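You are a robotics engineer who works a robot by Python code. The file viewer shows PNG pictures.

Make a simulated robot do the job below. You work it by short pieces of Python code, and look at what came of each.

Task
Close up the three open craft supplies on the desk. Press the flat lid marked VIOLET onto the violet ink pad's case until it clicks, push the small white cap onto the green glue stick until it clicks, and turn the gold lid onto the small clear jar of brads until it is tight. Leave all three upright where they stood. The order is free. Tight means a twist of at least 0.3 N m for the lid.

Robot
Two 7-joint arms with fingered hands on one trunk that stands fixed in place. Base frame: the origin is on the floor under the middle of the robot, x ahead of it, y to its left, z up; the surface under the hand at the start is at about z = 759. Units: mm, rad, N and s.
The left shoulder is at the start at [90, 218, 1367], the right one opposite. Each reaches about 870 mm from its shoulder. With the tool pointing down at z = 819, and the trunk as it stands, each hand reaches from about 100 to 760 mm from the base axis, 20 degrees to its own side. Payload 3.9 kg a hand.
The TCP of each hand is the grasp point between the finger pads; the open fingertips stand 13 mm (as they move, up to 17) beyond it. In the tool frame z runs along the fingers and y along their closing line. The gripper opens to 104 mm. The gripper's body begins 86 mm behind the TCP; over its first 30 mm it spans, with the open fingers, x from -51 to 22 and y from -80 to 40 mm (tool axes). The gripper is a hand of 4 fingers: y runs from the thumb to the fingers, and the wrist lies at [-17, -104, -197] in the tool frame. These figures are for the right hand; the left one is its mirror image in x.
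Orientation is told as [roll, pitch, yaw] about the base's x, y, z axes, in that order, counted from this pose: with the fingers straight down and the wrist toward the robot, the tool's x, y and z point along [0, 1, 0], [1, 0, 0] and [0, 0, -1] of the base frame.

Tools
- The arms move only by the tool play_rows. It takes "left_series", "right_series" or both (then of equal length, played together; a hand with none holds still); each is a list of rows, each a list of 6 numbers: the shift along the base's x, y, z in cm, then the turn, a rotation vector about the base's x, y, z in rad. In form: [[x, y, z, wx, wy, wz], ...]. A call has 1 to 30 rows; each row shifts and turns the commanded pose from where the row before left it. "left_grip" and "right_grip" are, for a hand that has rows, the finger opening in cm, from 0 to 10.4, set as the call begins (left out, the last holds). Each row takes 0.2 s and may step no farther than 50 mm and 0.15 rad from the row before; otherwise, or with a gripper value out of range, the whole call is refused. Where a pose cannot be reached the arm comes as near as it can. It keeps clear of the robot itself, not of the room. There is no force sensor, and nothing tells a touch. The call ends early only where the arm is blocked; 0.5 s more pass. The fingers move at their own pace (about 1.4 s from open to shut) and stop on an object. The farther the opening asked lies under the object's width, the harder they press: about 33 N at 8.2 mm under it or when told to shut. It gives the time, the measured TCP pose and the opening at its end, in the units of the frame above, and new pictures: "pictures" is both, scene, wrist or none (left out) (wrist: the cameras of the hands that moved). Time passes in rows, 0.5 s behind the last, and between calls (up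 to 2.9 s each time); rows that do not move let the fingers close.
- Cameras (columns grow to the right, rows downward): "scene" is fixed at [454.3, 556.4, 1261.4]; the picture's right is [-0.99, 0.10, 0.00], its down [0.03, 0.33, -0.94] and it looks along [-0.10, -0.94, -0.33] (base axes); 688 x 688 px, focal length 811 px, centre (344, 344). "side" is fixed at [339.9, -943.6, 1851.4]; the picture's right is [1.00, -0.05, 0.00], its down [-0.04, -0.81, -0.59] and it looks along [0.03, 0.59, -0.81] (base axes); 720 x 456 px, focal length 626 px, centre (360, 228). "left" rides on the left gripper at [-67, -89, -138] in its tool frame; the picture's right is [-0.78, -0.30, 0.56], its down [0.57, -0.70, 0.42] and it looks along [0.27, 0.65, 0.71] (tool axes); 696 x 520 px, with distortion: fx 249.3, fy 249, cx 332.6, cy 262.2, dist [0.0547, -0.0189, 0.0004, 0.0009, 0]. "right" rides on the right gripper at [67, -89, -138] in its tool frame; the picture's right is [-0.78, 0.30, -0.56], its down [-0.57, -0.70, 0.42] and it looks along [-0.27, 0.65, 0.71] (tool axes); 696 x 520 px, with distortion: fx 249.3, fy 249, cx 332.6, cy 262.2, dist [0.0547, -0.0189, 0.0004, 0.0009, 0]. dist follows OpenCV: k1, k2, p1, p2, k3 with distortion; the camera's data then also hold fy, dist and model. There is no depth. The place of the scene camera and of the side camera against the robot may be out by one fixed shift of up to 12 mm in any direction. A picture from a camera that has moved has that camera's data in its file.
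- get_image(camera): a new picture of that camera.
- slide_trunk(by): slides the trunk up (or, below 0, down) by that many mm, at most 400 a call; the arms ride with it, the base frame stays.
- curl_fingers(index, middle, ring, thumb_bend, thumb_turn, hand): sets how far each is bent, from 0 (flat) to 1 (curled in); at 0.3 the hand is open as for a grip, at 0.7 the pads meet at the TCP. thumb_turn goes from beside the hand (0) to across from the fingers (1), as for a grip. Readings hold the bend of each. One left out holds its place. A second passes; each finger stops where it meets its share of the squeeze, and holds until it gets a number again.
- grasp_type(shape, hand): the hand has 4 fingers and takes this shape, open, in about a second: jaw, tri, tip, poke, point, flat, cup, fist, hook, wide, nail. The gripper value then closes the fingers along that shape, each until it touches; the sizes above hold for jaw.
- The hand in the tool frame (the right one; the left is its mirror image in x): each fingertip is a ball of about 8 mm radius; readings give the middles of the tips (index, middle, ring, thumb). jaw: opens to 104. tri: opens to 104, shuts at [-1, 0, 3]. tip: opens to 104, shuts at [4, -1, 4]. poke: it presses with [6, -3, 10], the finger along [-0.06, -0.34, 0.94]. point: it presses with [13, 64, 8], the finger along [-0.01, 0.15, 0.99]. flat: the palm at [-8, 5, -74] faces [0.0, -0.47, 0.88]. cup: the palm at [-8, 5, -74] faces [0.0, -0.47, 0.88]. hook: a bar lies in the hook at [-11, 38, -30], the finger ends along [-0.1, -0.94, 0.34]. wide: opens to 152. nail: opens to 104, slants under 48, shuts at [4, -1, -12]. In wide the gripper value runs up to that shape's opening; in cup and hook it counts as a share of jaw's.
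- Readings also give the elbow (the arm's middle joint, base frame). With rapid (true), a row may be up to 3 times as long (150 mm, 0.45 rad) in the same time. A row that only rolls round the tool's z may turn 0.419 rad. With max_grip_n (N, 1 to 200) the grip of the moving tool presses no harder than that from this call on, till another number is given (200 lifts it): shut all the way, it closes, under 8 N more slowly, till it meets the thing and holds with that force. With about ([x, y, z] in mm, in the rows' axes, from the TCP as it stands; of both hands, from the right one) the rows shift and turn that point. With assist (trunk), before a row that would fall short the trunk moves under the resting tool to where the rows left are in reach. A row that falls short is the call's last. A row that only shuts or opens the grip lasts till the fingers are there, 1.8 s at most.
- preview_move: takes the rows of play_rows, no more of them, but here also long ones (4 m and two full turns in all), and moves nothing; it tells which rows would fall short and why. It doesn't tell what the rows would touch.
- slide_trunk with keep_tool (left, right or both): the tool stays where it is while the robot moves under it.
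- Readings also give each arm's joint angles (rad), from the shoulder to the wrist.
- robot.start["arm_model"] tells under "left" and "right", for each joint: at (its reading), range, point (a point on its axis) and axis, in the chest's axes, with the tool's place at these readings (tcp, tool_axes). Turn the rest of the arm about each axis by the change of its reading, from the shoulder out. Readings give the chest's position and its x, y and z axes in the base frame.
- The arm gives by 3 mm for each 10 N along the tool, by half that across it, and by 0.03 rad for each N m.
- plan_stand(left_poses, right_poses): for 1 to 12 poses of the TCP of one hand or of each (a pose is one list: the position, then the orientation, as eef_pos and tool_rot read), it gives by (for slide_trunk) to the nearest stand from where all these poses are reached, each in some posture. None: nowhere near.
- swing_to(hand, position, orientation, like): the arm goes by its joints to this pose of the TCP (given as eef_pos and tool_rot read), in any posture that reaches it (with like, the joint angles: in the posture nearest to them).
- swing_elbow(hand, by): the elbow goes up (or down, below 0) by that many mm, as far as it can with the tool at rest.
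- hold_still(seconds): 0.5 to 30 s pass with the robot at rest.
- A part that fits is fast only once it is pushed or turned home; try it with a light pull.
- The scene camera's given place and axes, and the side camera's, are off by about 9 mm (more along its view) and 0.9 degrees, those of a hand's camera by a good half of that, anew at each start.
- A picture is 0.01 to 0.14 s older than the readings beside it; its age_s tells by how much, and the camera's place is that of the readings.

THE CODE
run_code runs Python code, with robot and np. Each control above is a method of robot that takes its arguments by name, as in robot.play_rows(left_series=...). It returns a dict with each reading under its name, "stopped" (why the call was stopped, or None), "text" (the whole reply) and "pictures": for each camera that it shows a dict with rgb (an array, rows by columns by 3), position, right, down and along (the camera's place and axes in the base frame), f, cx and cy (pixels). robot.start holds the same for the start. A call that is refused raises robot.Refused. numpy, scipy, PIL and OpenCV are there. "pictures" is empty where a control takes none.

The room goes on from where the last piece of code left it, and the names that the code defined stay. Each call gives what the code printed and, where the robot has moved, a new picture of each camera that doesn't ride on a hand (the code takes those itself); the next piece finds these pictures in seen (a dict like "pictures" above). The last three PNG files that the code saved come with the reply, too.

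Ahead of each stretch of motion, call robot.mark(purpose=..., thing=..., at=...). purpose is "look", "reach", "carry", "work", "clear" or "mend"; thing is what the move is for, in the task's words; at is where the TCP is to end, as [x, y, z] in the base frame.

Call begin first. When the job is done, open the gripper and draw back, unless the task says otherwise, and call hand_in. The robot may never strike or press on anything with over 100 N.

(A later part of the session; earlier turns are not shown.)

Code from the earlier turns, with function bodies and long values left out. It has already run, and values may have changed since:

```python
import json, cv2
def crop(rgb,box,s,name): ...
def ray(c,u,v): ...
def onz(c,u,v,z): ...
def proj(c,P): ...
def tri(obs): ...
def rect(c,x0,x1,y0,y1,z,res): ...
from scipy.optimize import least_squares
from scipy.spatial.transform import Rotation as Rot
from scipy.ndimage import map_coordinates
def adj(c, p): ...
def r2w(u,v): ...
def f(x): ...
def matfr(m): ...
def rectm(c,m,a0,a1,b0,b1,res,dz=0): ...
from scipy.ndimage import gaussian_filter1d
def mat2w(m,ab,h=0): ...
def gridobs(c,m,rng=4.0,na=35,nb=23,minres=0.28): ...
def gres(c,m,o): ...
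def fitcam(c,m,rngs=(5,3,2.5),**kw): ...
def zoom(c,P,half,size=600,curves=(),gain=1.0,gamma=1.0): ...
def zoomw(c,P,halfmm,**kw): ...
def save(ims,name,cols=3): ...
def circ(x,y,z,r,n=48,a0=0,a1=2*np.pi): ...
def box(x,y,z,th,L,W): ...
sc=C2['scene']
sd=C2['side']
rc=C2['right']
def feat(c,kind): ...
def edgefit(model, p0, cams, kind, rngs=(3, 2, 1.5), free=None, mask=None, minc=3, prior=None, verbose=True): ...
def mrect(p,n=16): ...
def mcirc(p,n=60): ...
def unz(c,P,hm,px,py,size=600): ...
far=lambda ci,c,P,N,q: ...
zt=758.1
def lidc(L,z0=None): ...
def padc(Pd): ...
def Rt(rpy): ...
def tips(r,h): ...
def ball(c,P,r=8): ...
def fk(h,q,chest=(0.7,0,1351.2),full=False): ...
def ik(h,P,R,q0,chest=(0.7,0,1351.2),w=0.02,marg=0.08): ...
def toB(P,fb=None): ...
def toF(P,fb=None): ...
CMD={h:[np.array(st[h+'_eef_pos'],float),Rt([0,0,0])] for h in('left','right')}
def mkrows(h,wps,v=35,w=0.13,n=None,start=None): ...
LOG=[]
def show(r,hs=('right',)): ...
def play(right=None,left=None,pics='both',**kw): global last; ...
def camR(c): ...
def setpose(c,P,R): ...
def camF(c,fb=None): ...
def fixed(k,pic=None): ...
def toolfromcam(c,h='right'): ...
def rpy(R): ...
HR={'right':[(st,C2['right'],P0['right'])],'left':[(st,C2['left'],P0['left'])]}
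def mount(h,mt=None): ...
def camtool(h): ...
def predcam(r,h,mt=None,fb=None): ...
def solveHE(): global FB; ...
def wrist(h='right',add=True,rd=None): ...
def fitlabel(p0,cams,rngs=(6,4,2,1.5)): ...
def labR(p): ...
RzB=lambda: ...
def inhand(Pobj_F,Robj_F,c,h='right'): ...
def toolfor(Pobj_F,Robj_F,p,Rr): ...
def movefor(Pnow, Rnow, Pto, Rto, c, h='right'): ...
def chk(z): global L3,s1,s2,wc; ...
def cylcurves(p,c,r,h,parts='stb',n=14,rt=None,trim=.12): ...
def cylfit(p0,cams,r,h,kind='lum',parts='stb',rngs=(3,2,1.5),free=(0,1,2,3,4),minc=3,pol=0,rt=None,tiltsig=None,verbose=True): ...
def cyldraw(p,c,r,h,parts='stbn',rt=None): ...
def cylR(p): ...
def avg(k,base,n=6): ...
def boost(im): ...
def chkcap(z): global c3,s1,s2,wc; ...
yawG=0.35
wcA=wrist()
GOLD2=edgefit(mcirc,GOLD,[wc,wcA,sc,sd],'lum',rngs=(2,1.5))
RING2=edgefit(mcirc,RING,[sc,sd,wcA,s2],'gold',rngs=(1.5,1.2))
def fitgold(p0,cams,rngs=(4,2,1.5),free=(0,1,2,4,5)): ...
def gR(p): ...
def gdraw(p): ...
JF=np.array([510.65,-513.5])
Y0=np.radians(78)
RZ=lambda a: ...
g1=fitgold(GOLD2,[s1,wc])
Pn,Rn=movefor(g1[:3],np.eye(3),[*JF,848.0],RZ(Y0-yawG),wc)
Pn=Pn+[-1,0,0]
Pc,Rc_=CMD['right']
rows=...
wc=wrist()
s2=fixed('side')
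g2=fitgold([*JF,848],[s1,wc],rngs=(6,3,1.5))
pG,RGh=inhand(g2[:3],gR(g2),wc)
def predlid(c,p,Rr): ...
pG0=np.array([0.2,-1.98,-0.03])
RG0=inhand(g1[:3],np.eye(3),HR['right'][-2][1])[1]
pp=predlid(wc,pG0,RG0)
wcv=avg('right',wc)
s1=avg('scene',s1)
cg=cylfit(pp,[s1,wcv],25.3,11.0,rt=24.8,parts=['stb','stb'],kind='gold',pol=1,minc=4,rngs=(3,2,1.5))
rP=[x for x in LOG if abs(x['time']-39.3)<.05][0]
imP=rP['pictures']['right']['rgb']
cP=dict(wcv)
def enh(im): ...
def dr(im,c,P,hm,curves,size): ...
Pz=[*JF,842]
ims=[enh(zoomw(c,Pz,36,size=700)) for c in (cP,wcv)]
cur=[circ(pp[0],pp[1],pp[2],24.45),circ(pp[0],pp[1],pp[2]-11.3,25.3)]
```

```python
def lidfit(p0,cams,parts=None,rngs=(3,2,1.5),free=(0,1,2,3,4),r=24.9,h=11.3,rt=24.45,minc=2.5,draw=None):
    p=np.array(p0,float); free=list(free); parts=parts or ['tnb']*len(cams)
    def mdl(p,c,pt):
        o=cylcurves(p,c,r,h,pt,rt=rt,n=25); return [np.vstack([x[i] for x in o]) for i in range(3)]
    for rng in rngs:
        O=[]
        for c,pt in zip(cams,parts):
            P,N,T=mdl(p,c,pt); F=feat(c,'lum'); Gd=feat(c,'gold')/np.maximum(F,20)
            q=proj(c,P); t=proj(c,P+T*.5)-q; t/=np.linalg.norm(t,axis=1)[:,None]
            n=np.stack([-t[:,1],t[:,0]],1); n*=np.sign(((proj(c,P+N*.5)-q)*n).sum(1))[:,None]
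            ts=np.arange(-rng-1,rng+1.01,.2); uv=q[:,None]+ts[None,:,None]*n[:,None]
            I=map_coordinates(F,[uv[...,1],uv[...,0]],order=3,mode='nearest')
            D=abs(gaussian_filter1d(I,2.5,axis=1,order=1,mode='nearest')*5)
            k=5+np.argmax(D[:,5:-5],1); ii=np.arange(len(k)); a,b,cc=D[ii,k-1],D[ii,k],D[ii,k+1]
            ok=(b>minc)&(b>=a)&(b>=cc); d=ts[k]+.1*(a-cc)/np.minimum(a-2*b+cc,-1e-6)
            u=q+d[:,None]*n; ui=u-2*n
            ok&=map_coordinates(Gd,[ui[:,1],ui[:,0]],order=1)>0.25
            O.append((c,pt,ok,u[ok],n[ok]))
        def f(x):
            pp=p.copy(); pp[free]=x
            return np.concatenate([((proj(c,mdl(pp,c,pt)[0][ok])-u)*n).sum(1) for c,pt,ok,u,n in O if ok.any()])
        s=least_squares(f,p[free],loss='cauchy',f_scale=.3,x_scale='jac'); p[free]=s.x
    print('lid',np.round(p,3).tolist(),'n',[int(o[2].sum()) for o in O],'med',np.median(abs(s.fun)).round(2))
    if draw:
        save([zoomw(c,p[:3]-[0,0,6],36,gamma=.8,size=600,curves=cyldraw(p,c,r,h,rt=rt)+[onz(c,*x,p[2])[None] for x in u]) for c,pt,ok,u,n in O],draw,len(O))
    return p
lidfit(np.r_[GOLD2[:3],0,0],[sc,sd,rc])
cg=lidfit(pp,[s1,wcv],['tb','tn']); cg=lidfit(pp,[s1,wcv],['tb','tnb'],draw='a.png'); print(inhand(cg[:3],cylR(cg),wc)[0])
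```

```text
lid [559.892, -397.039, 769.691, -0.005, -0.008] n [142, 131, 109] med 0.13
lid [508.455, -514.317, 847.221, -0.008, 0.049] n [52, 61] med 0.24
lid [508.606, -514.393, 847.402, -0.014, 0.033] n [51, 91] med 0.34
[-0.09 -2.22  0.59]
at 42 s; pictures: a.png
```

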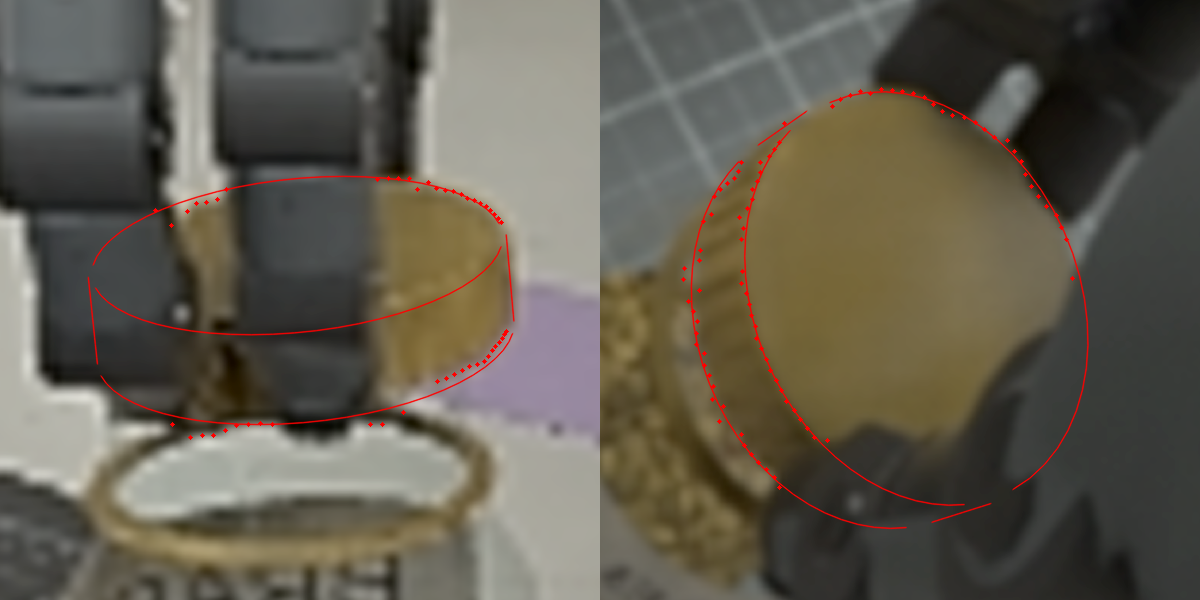

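```python
Pn,Rn=movefor(np.array([508.55,-514.35,847.3]),Rot.from_rotvec([-0.005,0.035,0]).as_matrix(),[*JF,834.5],np.eye(3),wc); print(Pn,rpy(Rn))
robot.mark(purpose='carry',thing='gold lid',at=Pn.round(1).tolist())
rows=mkrows('right',[(Pn+[0,0,9.5],Rn),(Pn,Rn)],v=3.2); print(len(rows))
r=play(right=rows)
def chkjar(z=None,fit=True):
    global wc,s1,s2,cg,pG1,RG1_
    wc=wrist(add=False); s1=avg('scene',s1,3); s2=fixed('side')
    pp=predlid(wc,pG1,RG1_); print('pred',pp.round(3).tolist())
    cg=lidfit(pp,[s1,wc],['tb','tn']) if fit else pp
    print('in hand',inhand(cg[:3],cylR(cg),wc)[0])
    save([zoomw(c,[*JF,800],58,gamma=.7,curves=(cyldraw(cg,c,24.9,11.3,rt=24.45)+[circ(*RING2),circ(*JF,zt,29)])*k) for k in(0,1) for c in (s1,s2,wc)],'a.png')
pG1,RG1_=inhand(np.array([508.55,-514.35,847.3]),Rot.from_rotvec([-0.005,0.035,0]).as_matrix(),HR['right'][-1][1])
chkjar()
```

```text
[ 512.84 -516.98  839.47] [-0.03 -0.02  1.36]
6
t 43.9 stopped None
right [ 510.2 -517.   843.7] [-0.036, -0.023, 1.364] err [-2.64 -0.02  4.23] [0.0062, -0.0041, 0.0023] gap 34.8 
  tips [[8.7, 23.6, 3.9], [-11.2, 22.8, 3.1], [-29.9, -3.9, -65.3], [0.4, -29.8, 3.0]] 
  q [0.586, 1.183, -0.689, 0.899, 2.094, -1.377, -1.796] elbow [213.0, -471.9, 1166.7] chest [-0.8, 1.4, 1247.2]
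253 253 rms 0.117
right tool by cam [ 509.72 -517.42  844.2 ] [-0.036, -0.0216, 1.3648] minus cmd [-3.12 -0.44  4.74] [0.0049, -0.0039, 0.003]
pred [511.141, -513.234, 839.3, 0.006, -0.004]
lid [510.835, -514.527, 841.367, 0.036, -0.002] n [49, 60] med 0.22
in hand [-0.07 -3.48 -1.41]
at 44 s; pictures: scene, side, a.png
```

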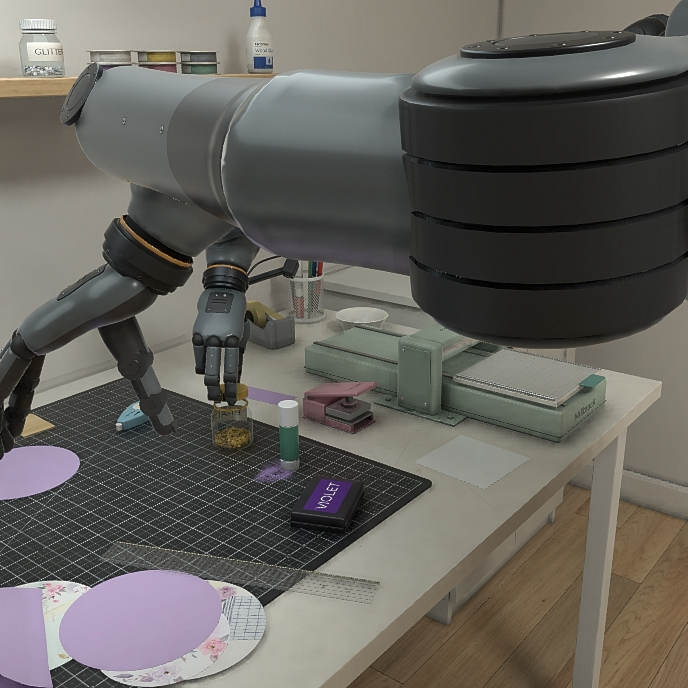

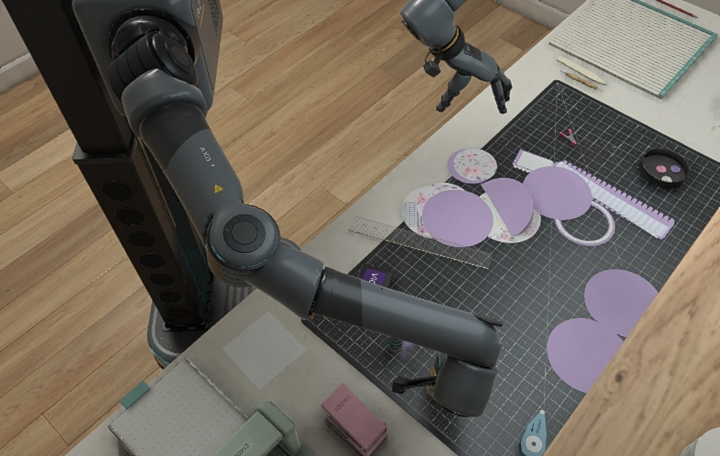

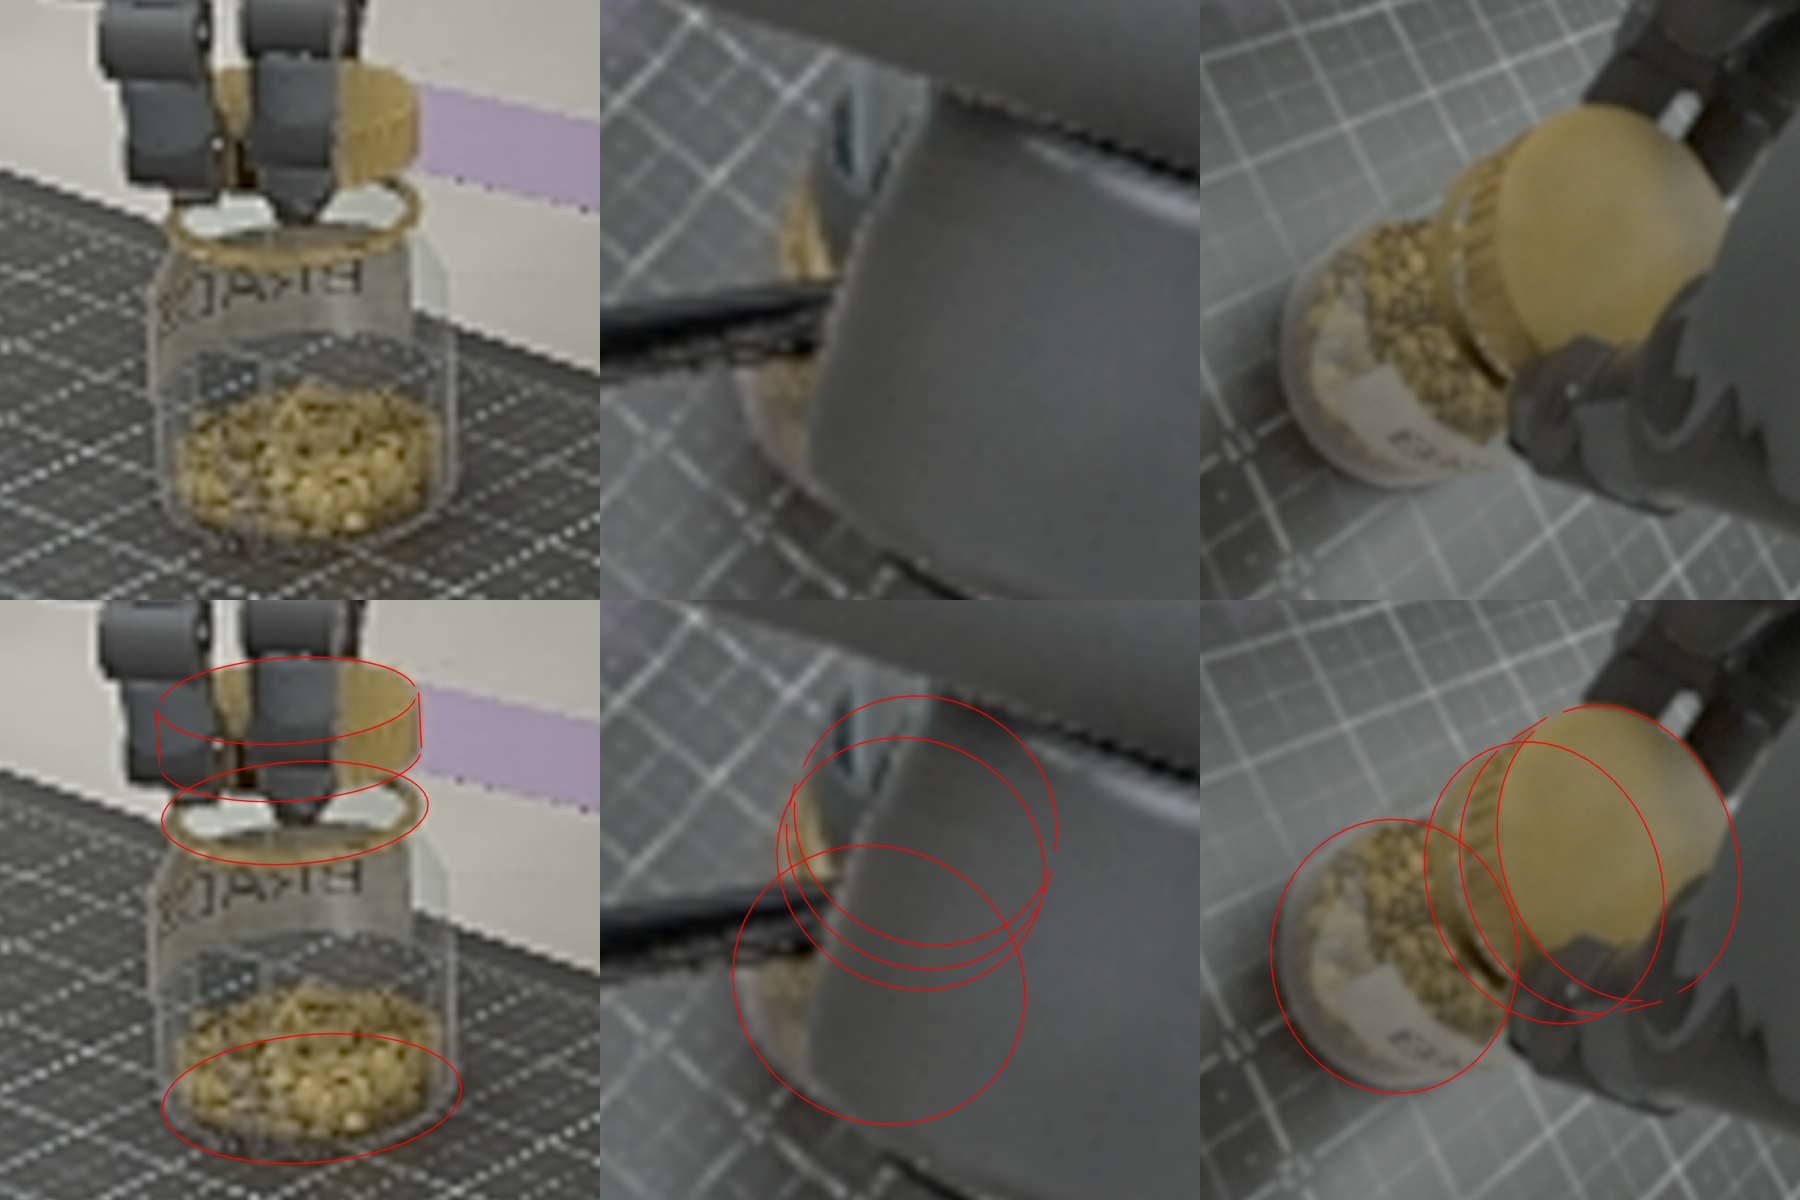

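```python
wcv=avg('right',wc,6); s1=avg('scene',s1,6); s2=avg('side',s2,4)
def ridgefit(p0,cams,rng=2.5,kind='gold',masks=None):
    p=np.array(p0,float)
    for it in range(3):
        O=[];P,N,T=mcirc(p,90)
        for ci,c in enumerate(cams):
            F=feat(c,kind); q=proj(c,P); t=proj(c,P+T*.5)-q; t/=np.linalg.norm(t,axis=1)[:,None]; n=np.stack([-t[:,1],t[:,0]],1)
            ts=np.arange(-rng-1,rng+1.01,.2); uv=q[:,None]+ts[None,:,None]*n[:,None]
            I=gaussian_filter1d(map_coordinates(F,[uv[...,1],uv[...,0]],order=3,mode='nearest'),4,axis=1,mode='nearest')
            k=5+np.argmax(I[:,5:-5],1); ii=np.arange(len(k)); a,b,cc=I[ii,k-1],I[ii,k],I[ii,k+1]
            ok=(b>=a)&(b>=cc)&(b-np.maximum(I[:,0],I[:,-1])>10); d=ts[k]+.1*(a-cc)/np.minimum(a-2*b+cc,-1e-6)
            O.append((c,ok,(q+d[:,None]*n)[ok],n[ok]))
        s=least_squares(lambda x:np.concatenate([((proj(c,mcirc(x,90)[0][ok])-u)*n).sum(1) for c,ok,u,n in O if ok.any()]),p,loss='cauchy',f_scale=.3); p=s.x
    print('ring',p.round(2).tolist(),[int(o[1].sum()) for o in O],np.median(abs(s.fun)).round(2)); return p
wc1=HR['right'][1][1]
R3=ridgefit([510.6,-513.4,818.6,23.5],[sc,sd]); ridgefit(R3,[sc,sd,wcA,wc1]); ridgefit(R3,[sd,wcA],rng=4)
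cur=lambda c:cyldraw(cg,c,24.9,11.3,rt=24.45)+[circ(*R3)]
save([zoomw(c,[*JF,828],33,gamma=.8,size=800,curves=cur(c)*k) for k in(0,1) for c in (s1,wcv)],'a.png',2)
save([enh(zoomw(c,[*JF,822],33,size=800)) for c in (sc,wcA)]+[dr(enh(zoomw(c,[*JF,822],33,size=800)),c,[*JF,822],33,[circ(*R3),circ(R3[0],R3[1],830,22)],800) for c in (sc,wcA)],'b.png',2)
```

```text
ring [510.92, -513.11, 818.66, 22.63] [81, 52] 0.06
ring [510.93, -513.23, 818.73, 22.77] [81, 52, 56, 70] 0.12
ring [510.8, -513.45, 818.46, 23.02] [50, 70] 0.05
at 44 s; pictures: a.png, b.png
```

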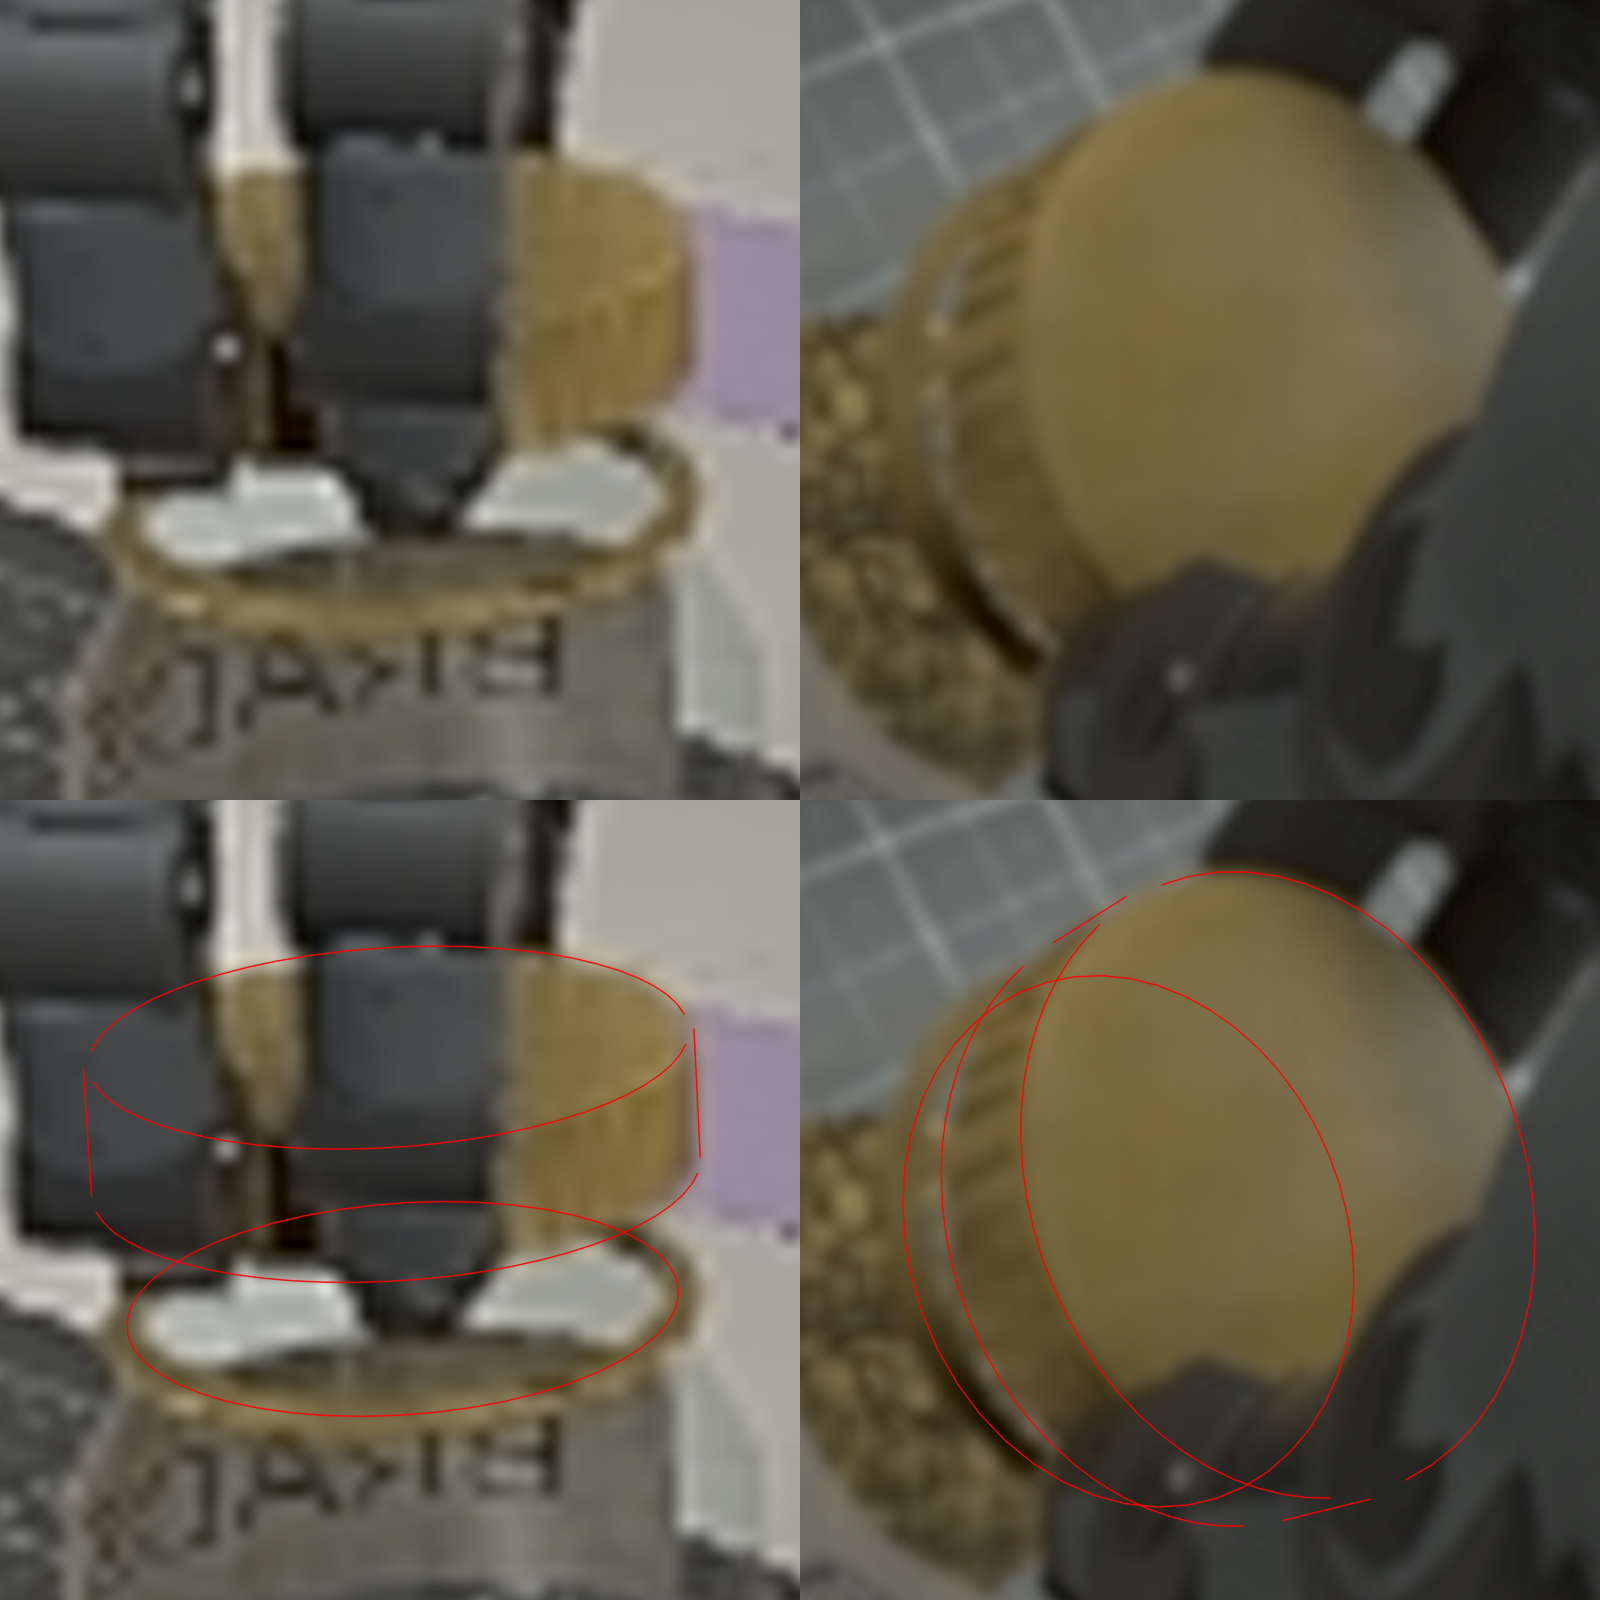

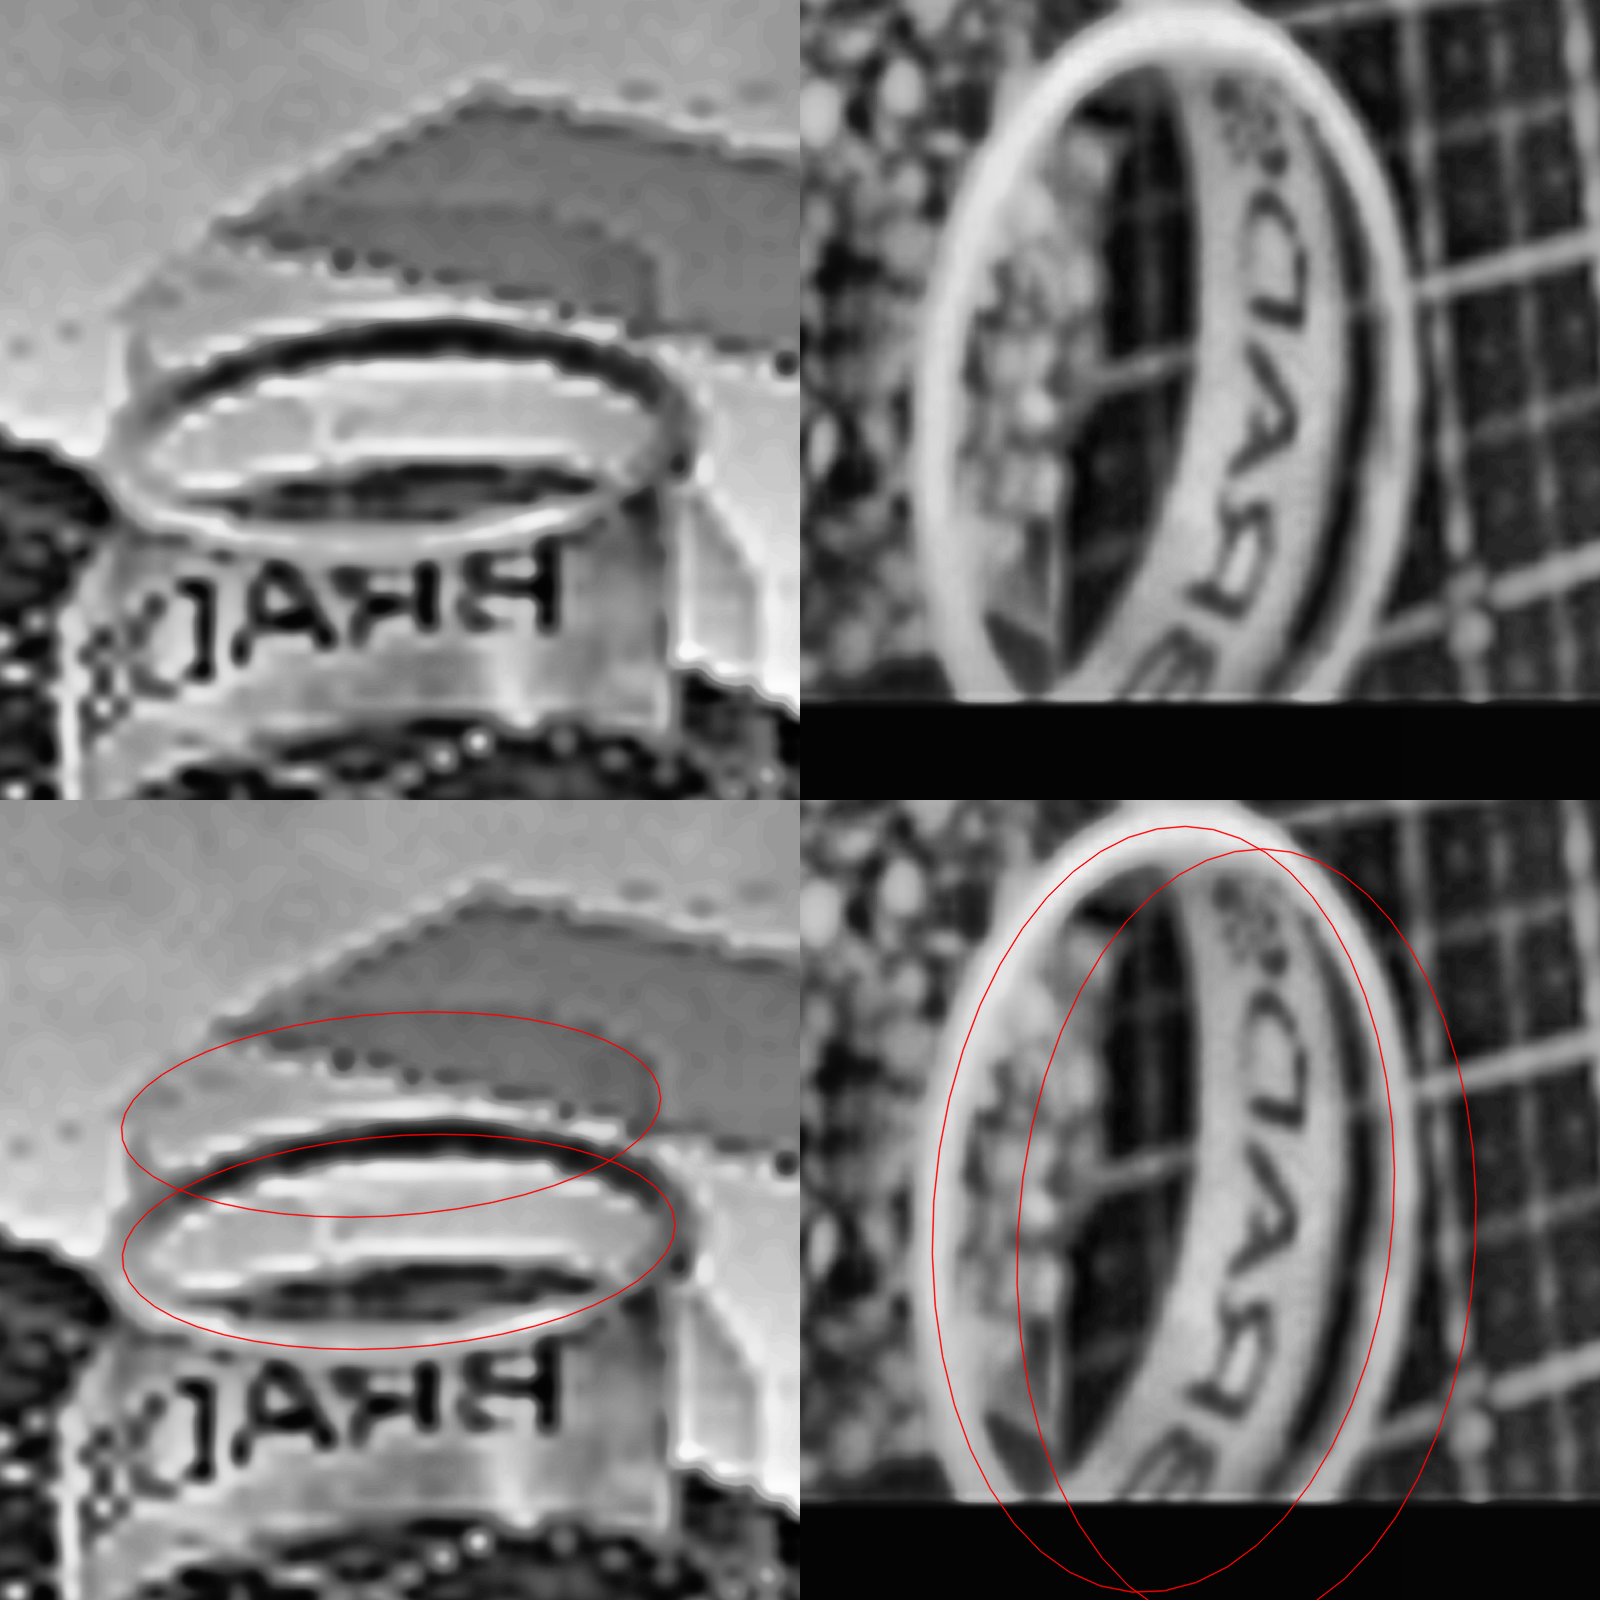

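```python
JF=np.array([510.9,-513.25])
robot.mark(purpose='mend',thing='gold lid',at=(CMD['right'][0]+[0,0.5,5.5]).round(1).tolist())
r=play(right=[[0,0,.3,0,0,0],[0,0.05,.25,0,0,0]],max_grip_n=14)
pG1=np.array([-0.07,-3.0,-0.8])
def chk2(parts=('tb','tn'),rngs=(3,2,1.5)):
    global wc,s1,s2,cg,pG1,RG1_,wcv
    wc=wrist(add=False); s1=avg('scene',s1,4); wcv=avg('right',wc,4); s2=fixed('side')
    pp=predlid(wc,pG1,RG1_); print('pred',pp.round(3).tolist())
    cg=lidfit(pp,[s1,wcv],list(parts),h=10.7,rngs=rngs)
    print('in hand',inhand(cg[:3],cylR(cg),wc)[0])
    cur=lambda c:cyldraw(cg,c,24.9,10.7,rt=24.45)+[circ(*R3)]
    save([zoomw(c,[*JF,826],36,gamma=.8,size=700,curves=cur(c)*k) for k in(0,1) for c in (s1,wcv)],'a.png',2)
chk2()
```

```text
t 44.9 stopped None
right [ 510.9 -516.7  845.7] [-0.032, -0.016, 1.363] err [-1.94 -0.22  0.73] [0.0002, 0.0012, 0.0013] gap 36.4 
  tips [[8.7, 23.6, 3.9], [-10.6, 23.9, 4.1], [-29.9, -3.9, -65.3], [-0.8, -31.2, 2.0]] 
  q [0.6, 1.197, -0.726, 0.908, 2.119, -1.367, -1.792] elbow [211.4, -469.3, 1172.8] chest [0.0, -0.1, 1247.6]
263 262 rms 0.108
right tool by cam [ 510.22 -517.65  845.6 ] [-0.0322, -0.0179, 1.3642] minus cmd [-2.61 -1.17  0.63] [0.0021, 0.0006, 0.0025]
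pred [511.463, -514.281, 842.176, 0.003, 0.001]
lid [511.889, -514.648, 842.146, 0.005, 0.015] n [50, 60] med 0.22
in hand [-0.56 -3.27 -0.76]
at 45 s; pictures: scene, side, a.png
```

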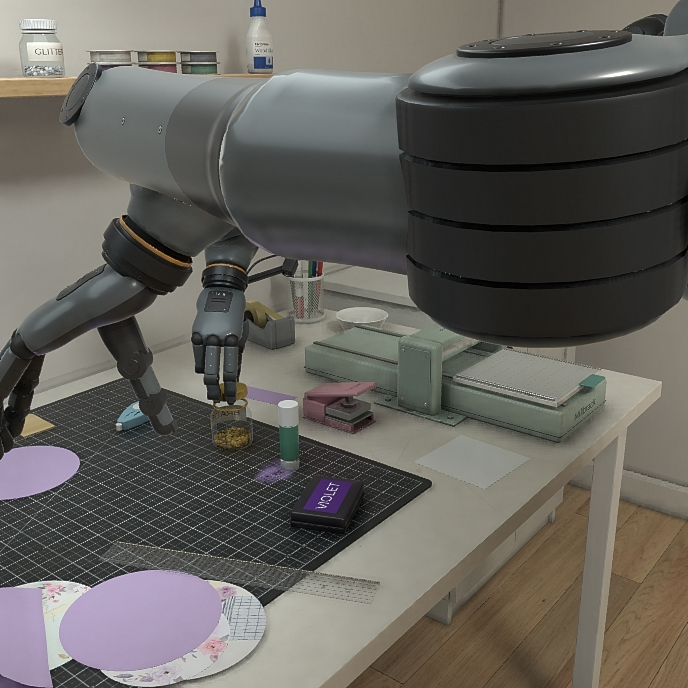

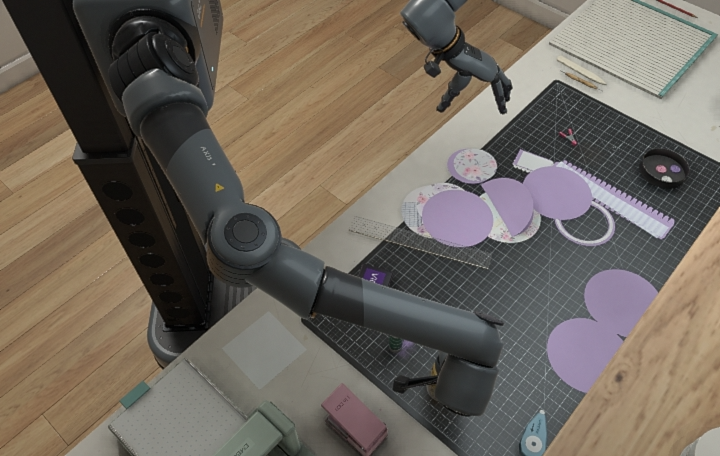

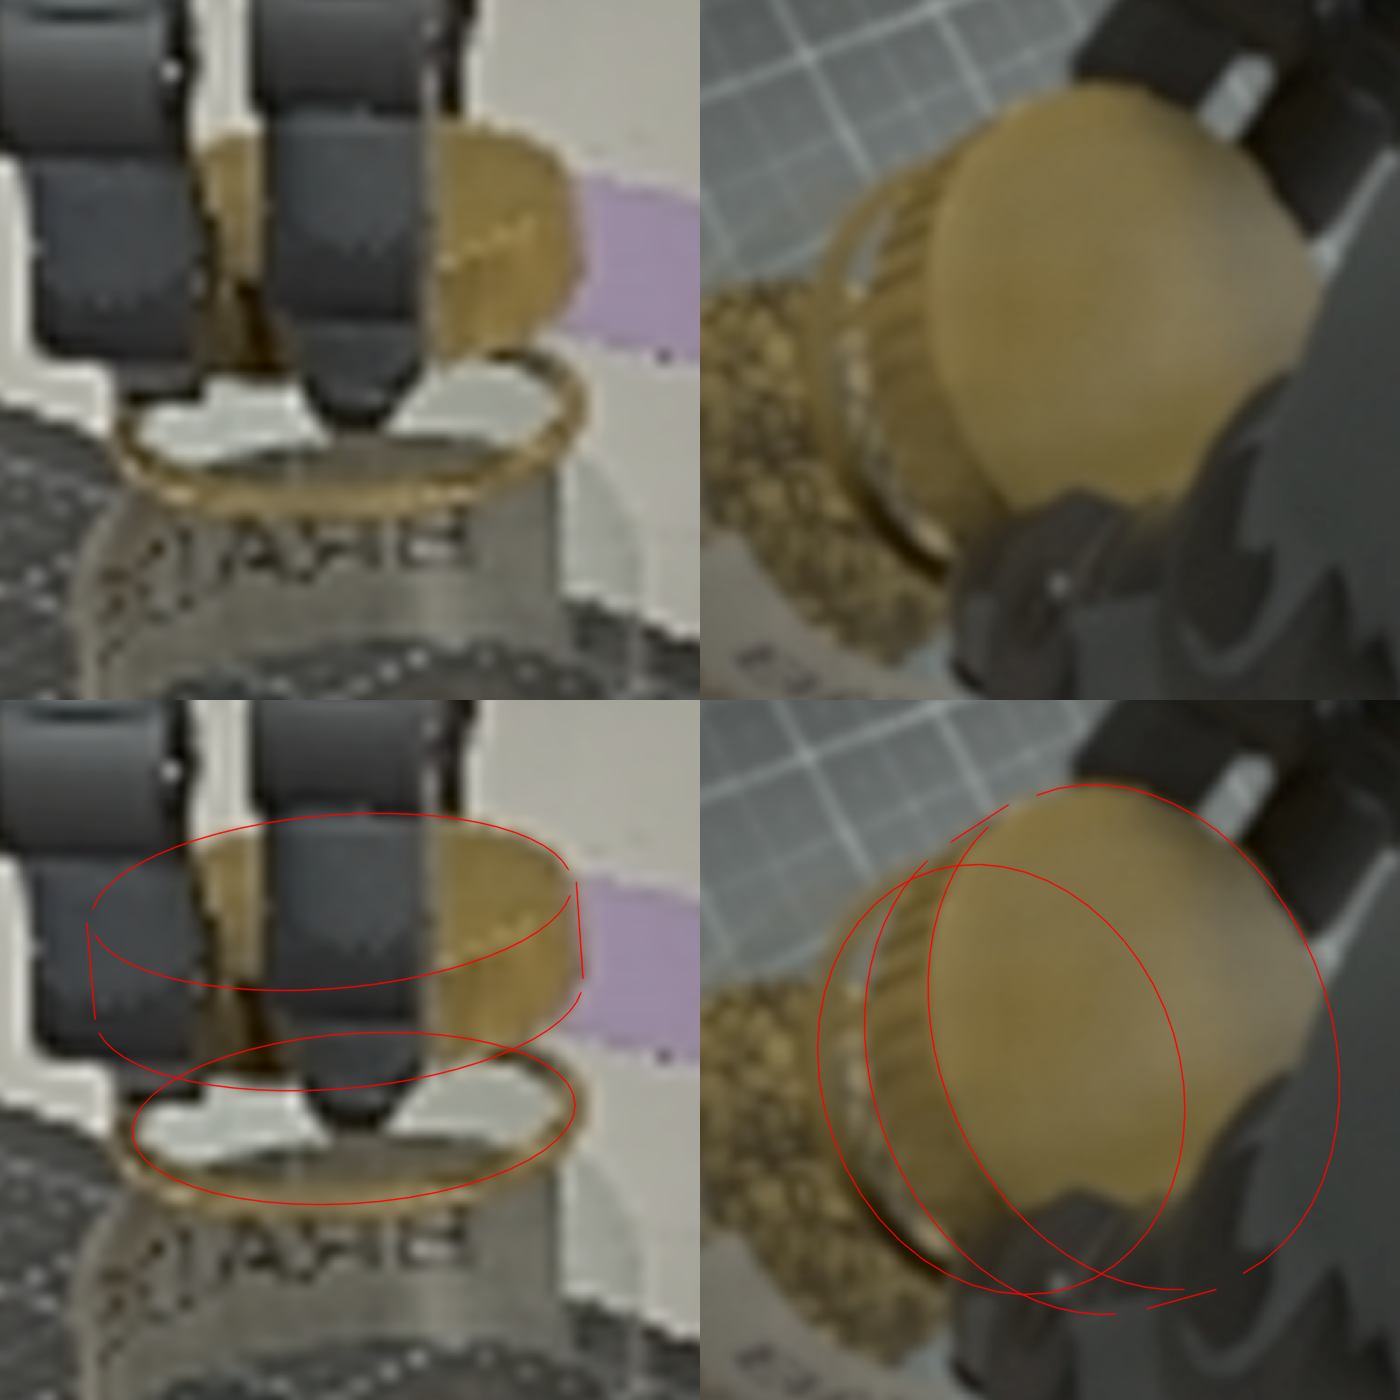

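```python
pG1,RG1_=inhand(cg[:3],cylR(cg),wc)
robot.mark(purpose='mend',thing='gold lid',at=(CMD['right'][0]+[-1,1.6,0]).round(1).tolist())
r=play(right=[[-.09,.16,.03,0,-.005,0]])
chk2()
ridgefit(R3,[s1,wcv])
```

```text
t 45.5 stopped None
right [ 508.2 -514.4  845.7] [-0.043, -0.016, 1.362] err [-3.74  0.48  0.43] [-0.0021, -0.0045, 0.0001] gap 36.9 
  tips [[8.7, 23.6, 3.9], [-10.6, 23.9, 4.1], [-29.9, -3.9, -65.3], [-1.3, -30.0, 3.1]] 
  q [0.579, 1.215, -0.721, 0.946, 2.129, -1.346, -1.787] elbow [202.8, -473.9, 1174.9] chest [-0.2, -0.1, 1247.7]
251 251 rms 0.105
right tool by cam [ 508.47 -515.82  845.68] [-0.0409, -0.0173, 1.3639] minus cmd [-3.47 -0.94  0.42] [-0.0003, -0.0028, 0.0021]
pred [510.123, -512.821, 842.238, 0.003, 0.006]
lid [510.02, -513.06, 842.283, 0.007, 0.019] n [49, 59] med 0.18
in hand [-0.51 -3.53 -0.81]
ring [492.24, -71.65, 1003.5, 13.41] [53, 0] 0.1
at 45 s; pictures: scene, side, a.png
```

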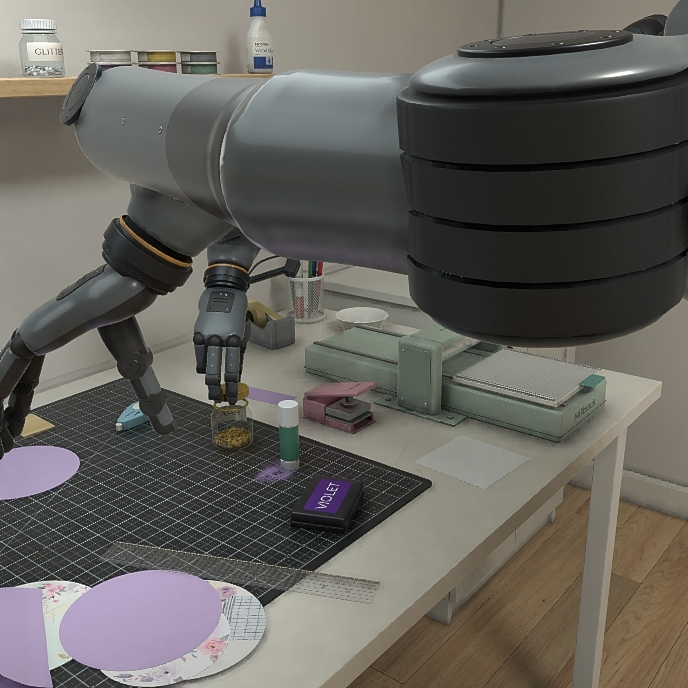

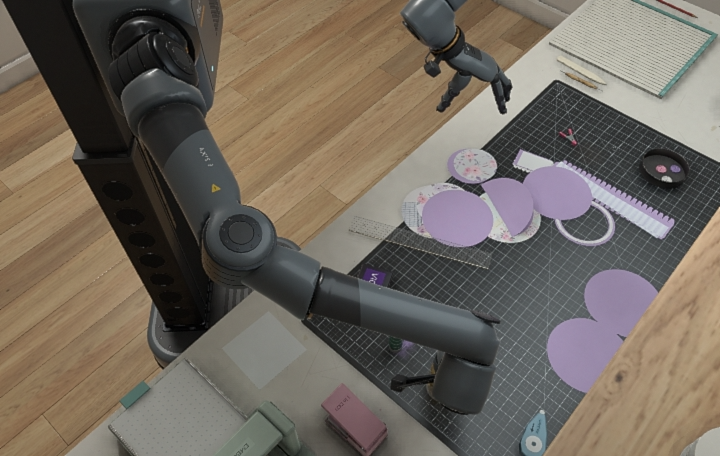

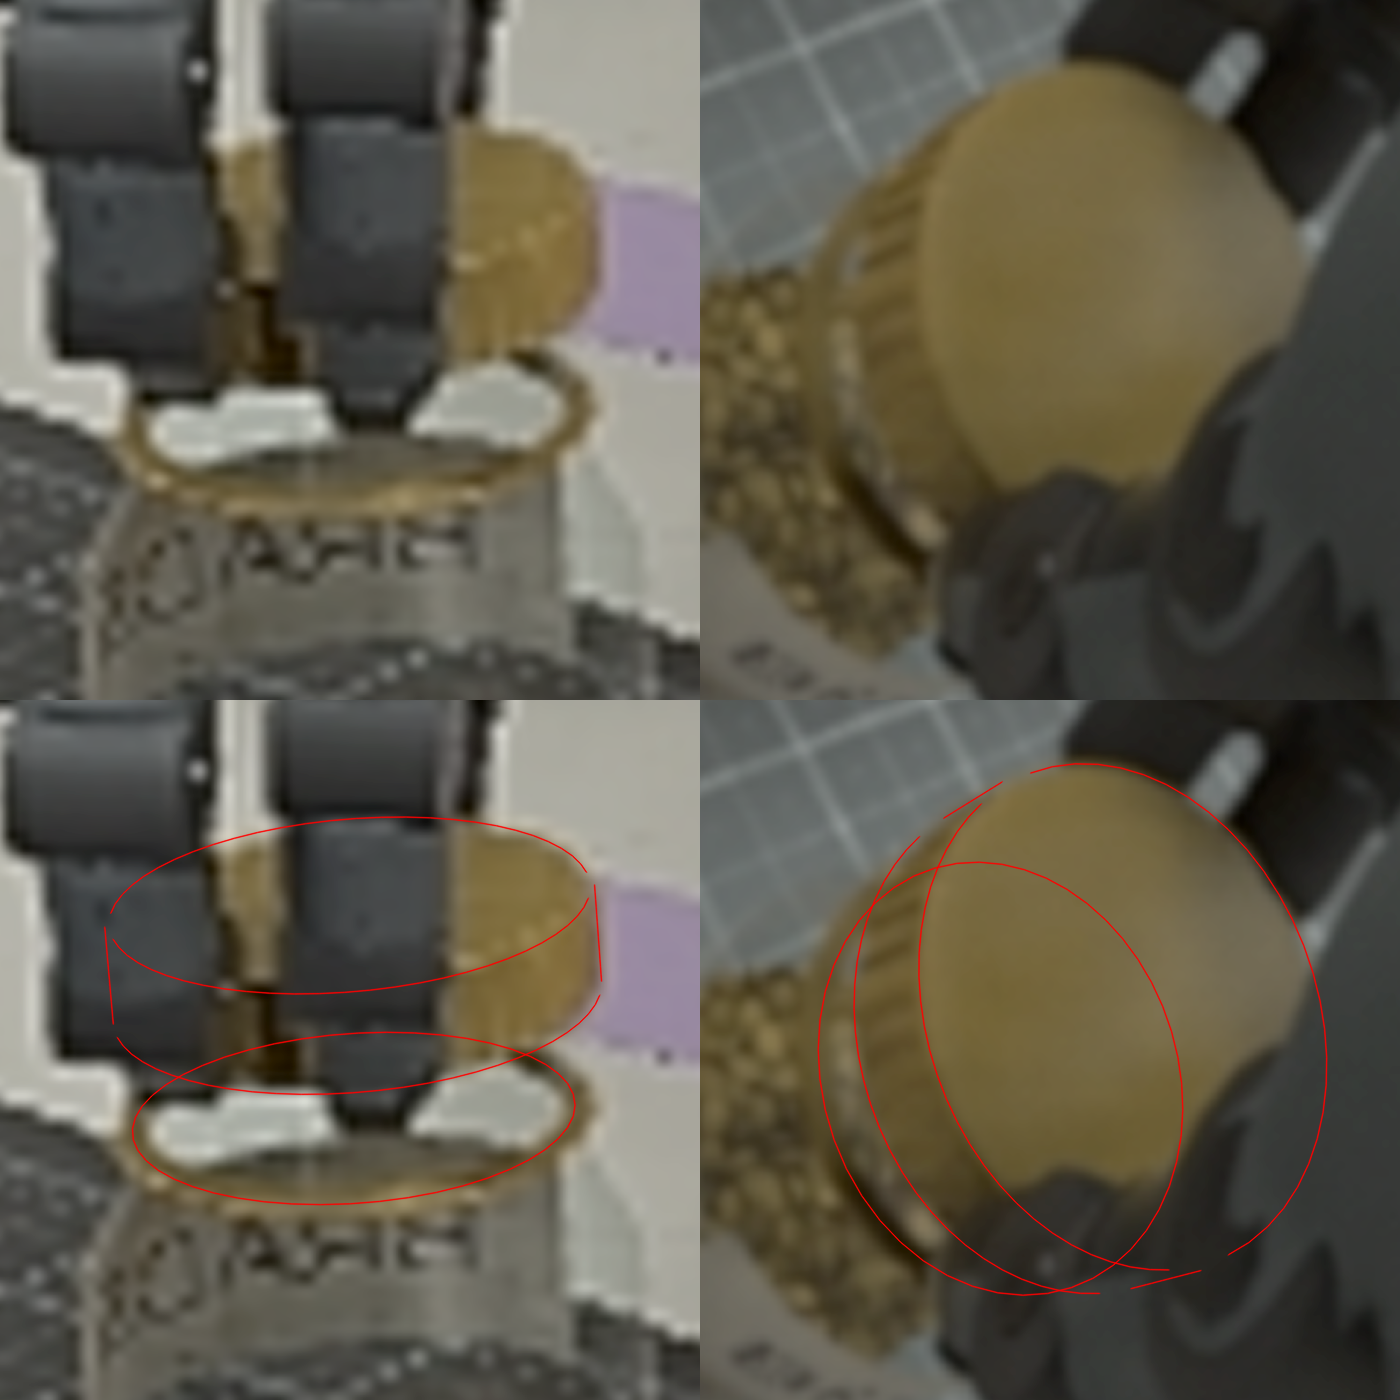

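```python
def shift(a,b,box):
    x0,y0,x1,y1=box; A=cv2.GaussianBlur(a.mean(2).astype(np.float32),(0,0),.8); B=cv2.GaussianBlur(b.mean(2).astype(np.float32),(0,0),.8)
    Y,X=np.mgrid[y0:y1,x0:x1]; t=A[y0:y1,x0:x1]; t=(t-t.mean())/t.std()
    def f(d):
        u=map_coordinates(B,[Y+d[1],X+d[0]],order=3); return ((u-u.mean())/u.std()-t).ravel()
    s=least_squares(f,[0.05,0.05],diff_step=None,x_scale=.1,jac=lambda d:np.stack([(f(d+[.05,0])-f(d-[.05,0]))/.1,(f(d+[0,.05])-f(d-[0,.05]))/.1],1)); return s.x.round(2),round(float(np.sqrt(np.mean(s.fun**2))),2)
print(proj(sc,[[*JF,818.6],[*JF,765]]))
for x in LOG[-4:]:
    im=x['pictures']['scene']['rgb']
    print(x['time'],'ring+label',shift(sc['rgb'],im,(216,408,244,417)),'brads',shift(sc['rgb'],im,(218,432,248,445)),'ref',shift(sc['rgb'],im,(255,445,275,462)))
save([zoomw(dict(sc,rgb=x['pictures']['scene']['rgb']),[*JF,800],52,gamma=.8,size=450,curves=[circ(*R3),circ(*JF,zt,28)]) for x in LOG[-4:]],'a.png',4)
```

```text
[[230.39 403.33]
 [232.48 437.91]]
42.2 ring+label (array([-0.05,  0.17]), 0.68) brads (array([0.04, 0.1 ]), 0.4) ref (array([ 0.03, -0.01]), 0.26)
43.9 ring+label (array([-0.15,  0.3 ]), 0.88) brads (array([0.07, 0.18]), 0.57) ref (array([ 0.03, -0.02]), 0.27)
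44.9 ring+label (array([-0.74,  0.23]), 0.86) brads (array([-0.09,  0.21]), 0.53) ref (array([ 0.03, -0.02]), 0.27)
45.5 ring+label (array([-0.57,  0.3 ]), 1.01) brads (array([0.27, 0.17]), 0.58) ref (array([ 0.05, -0.01]), 0.29)
at 45 s; pictures: a.png
```

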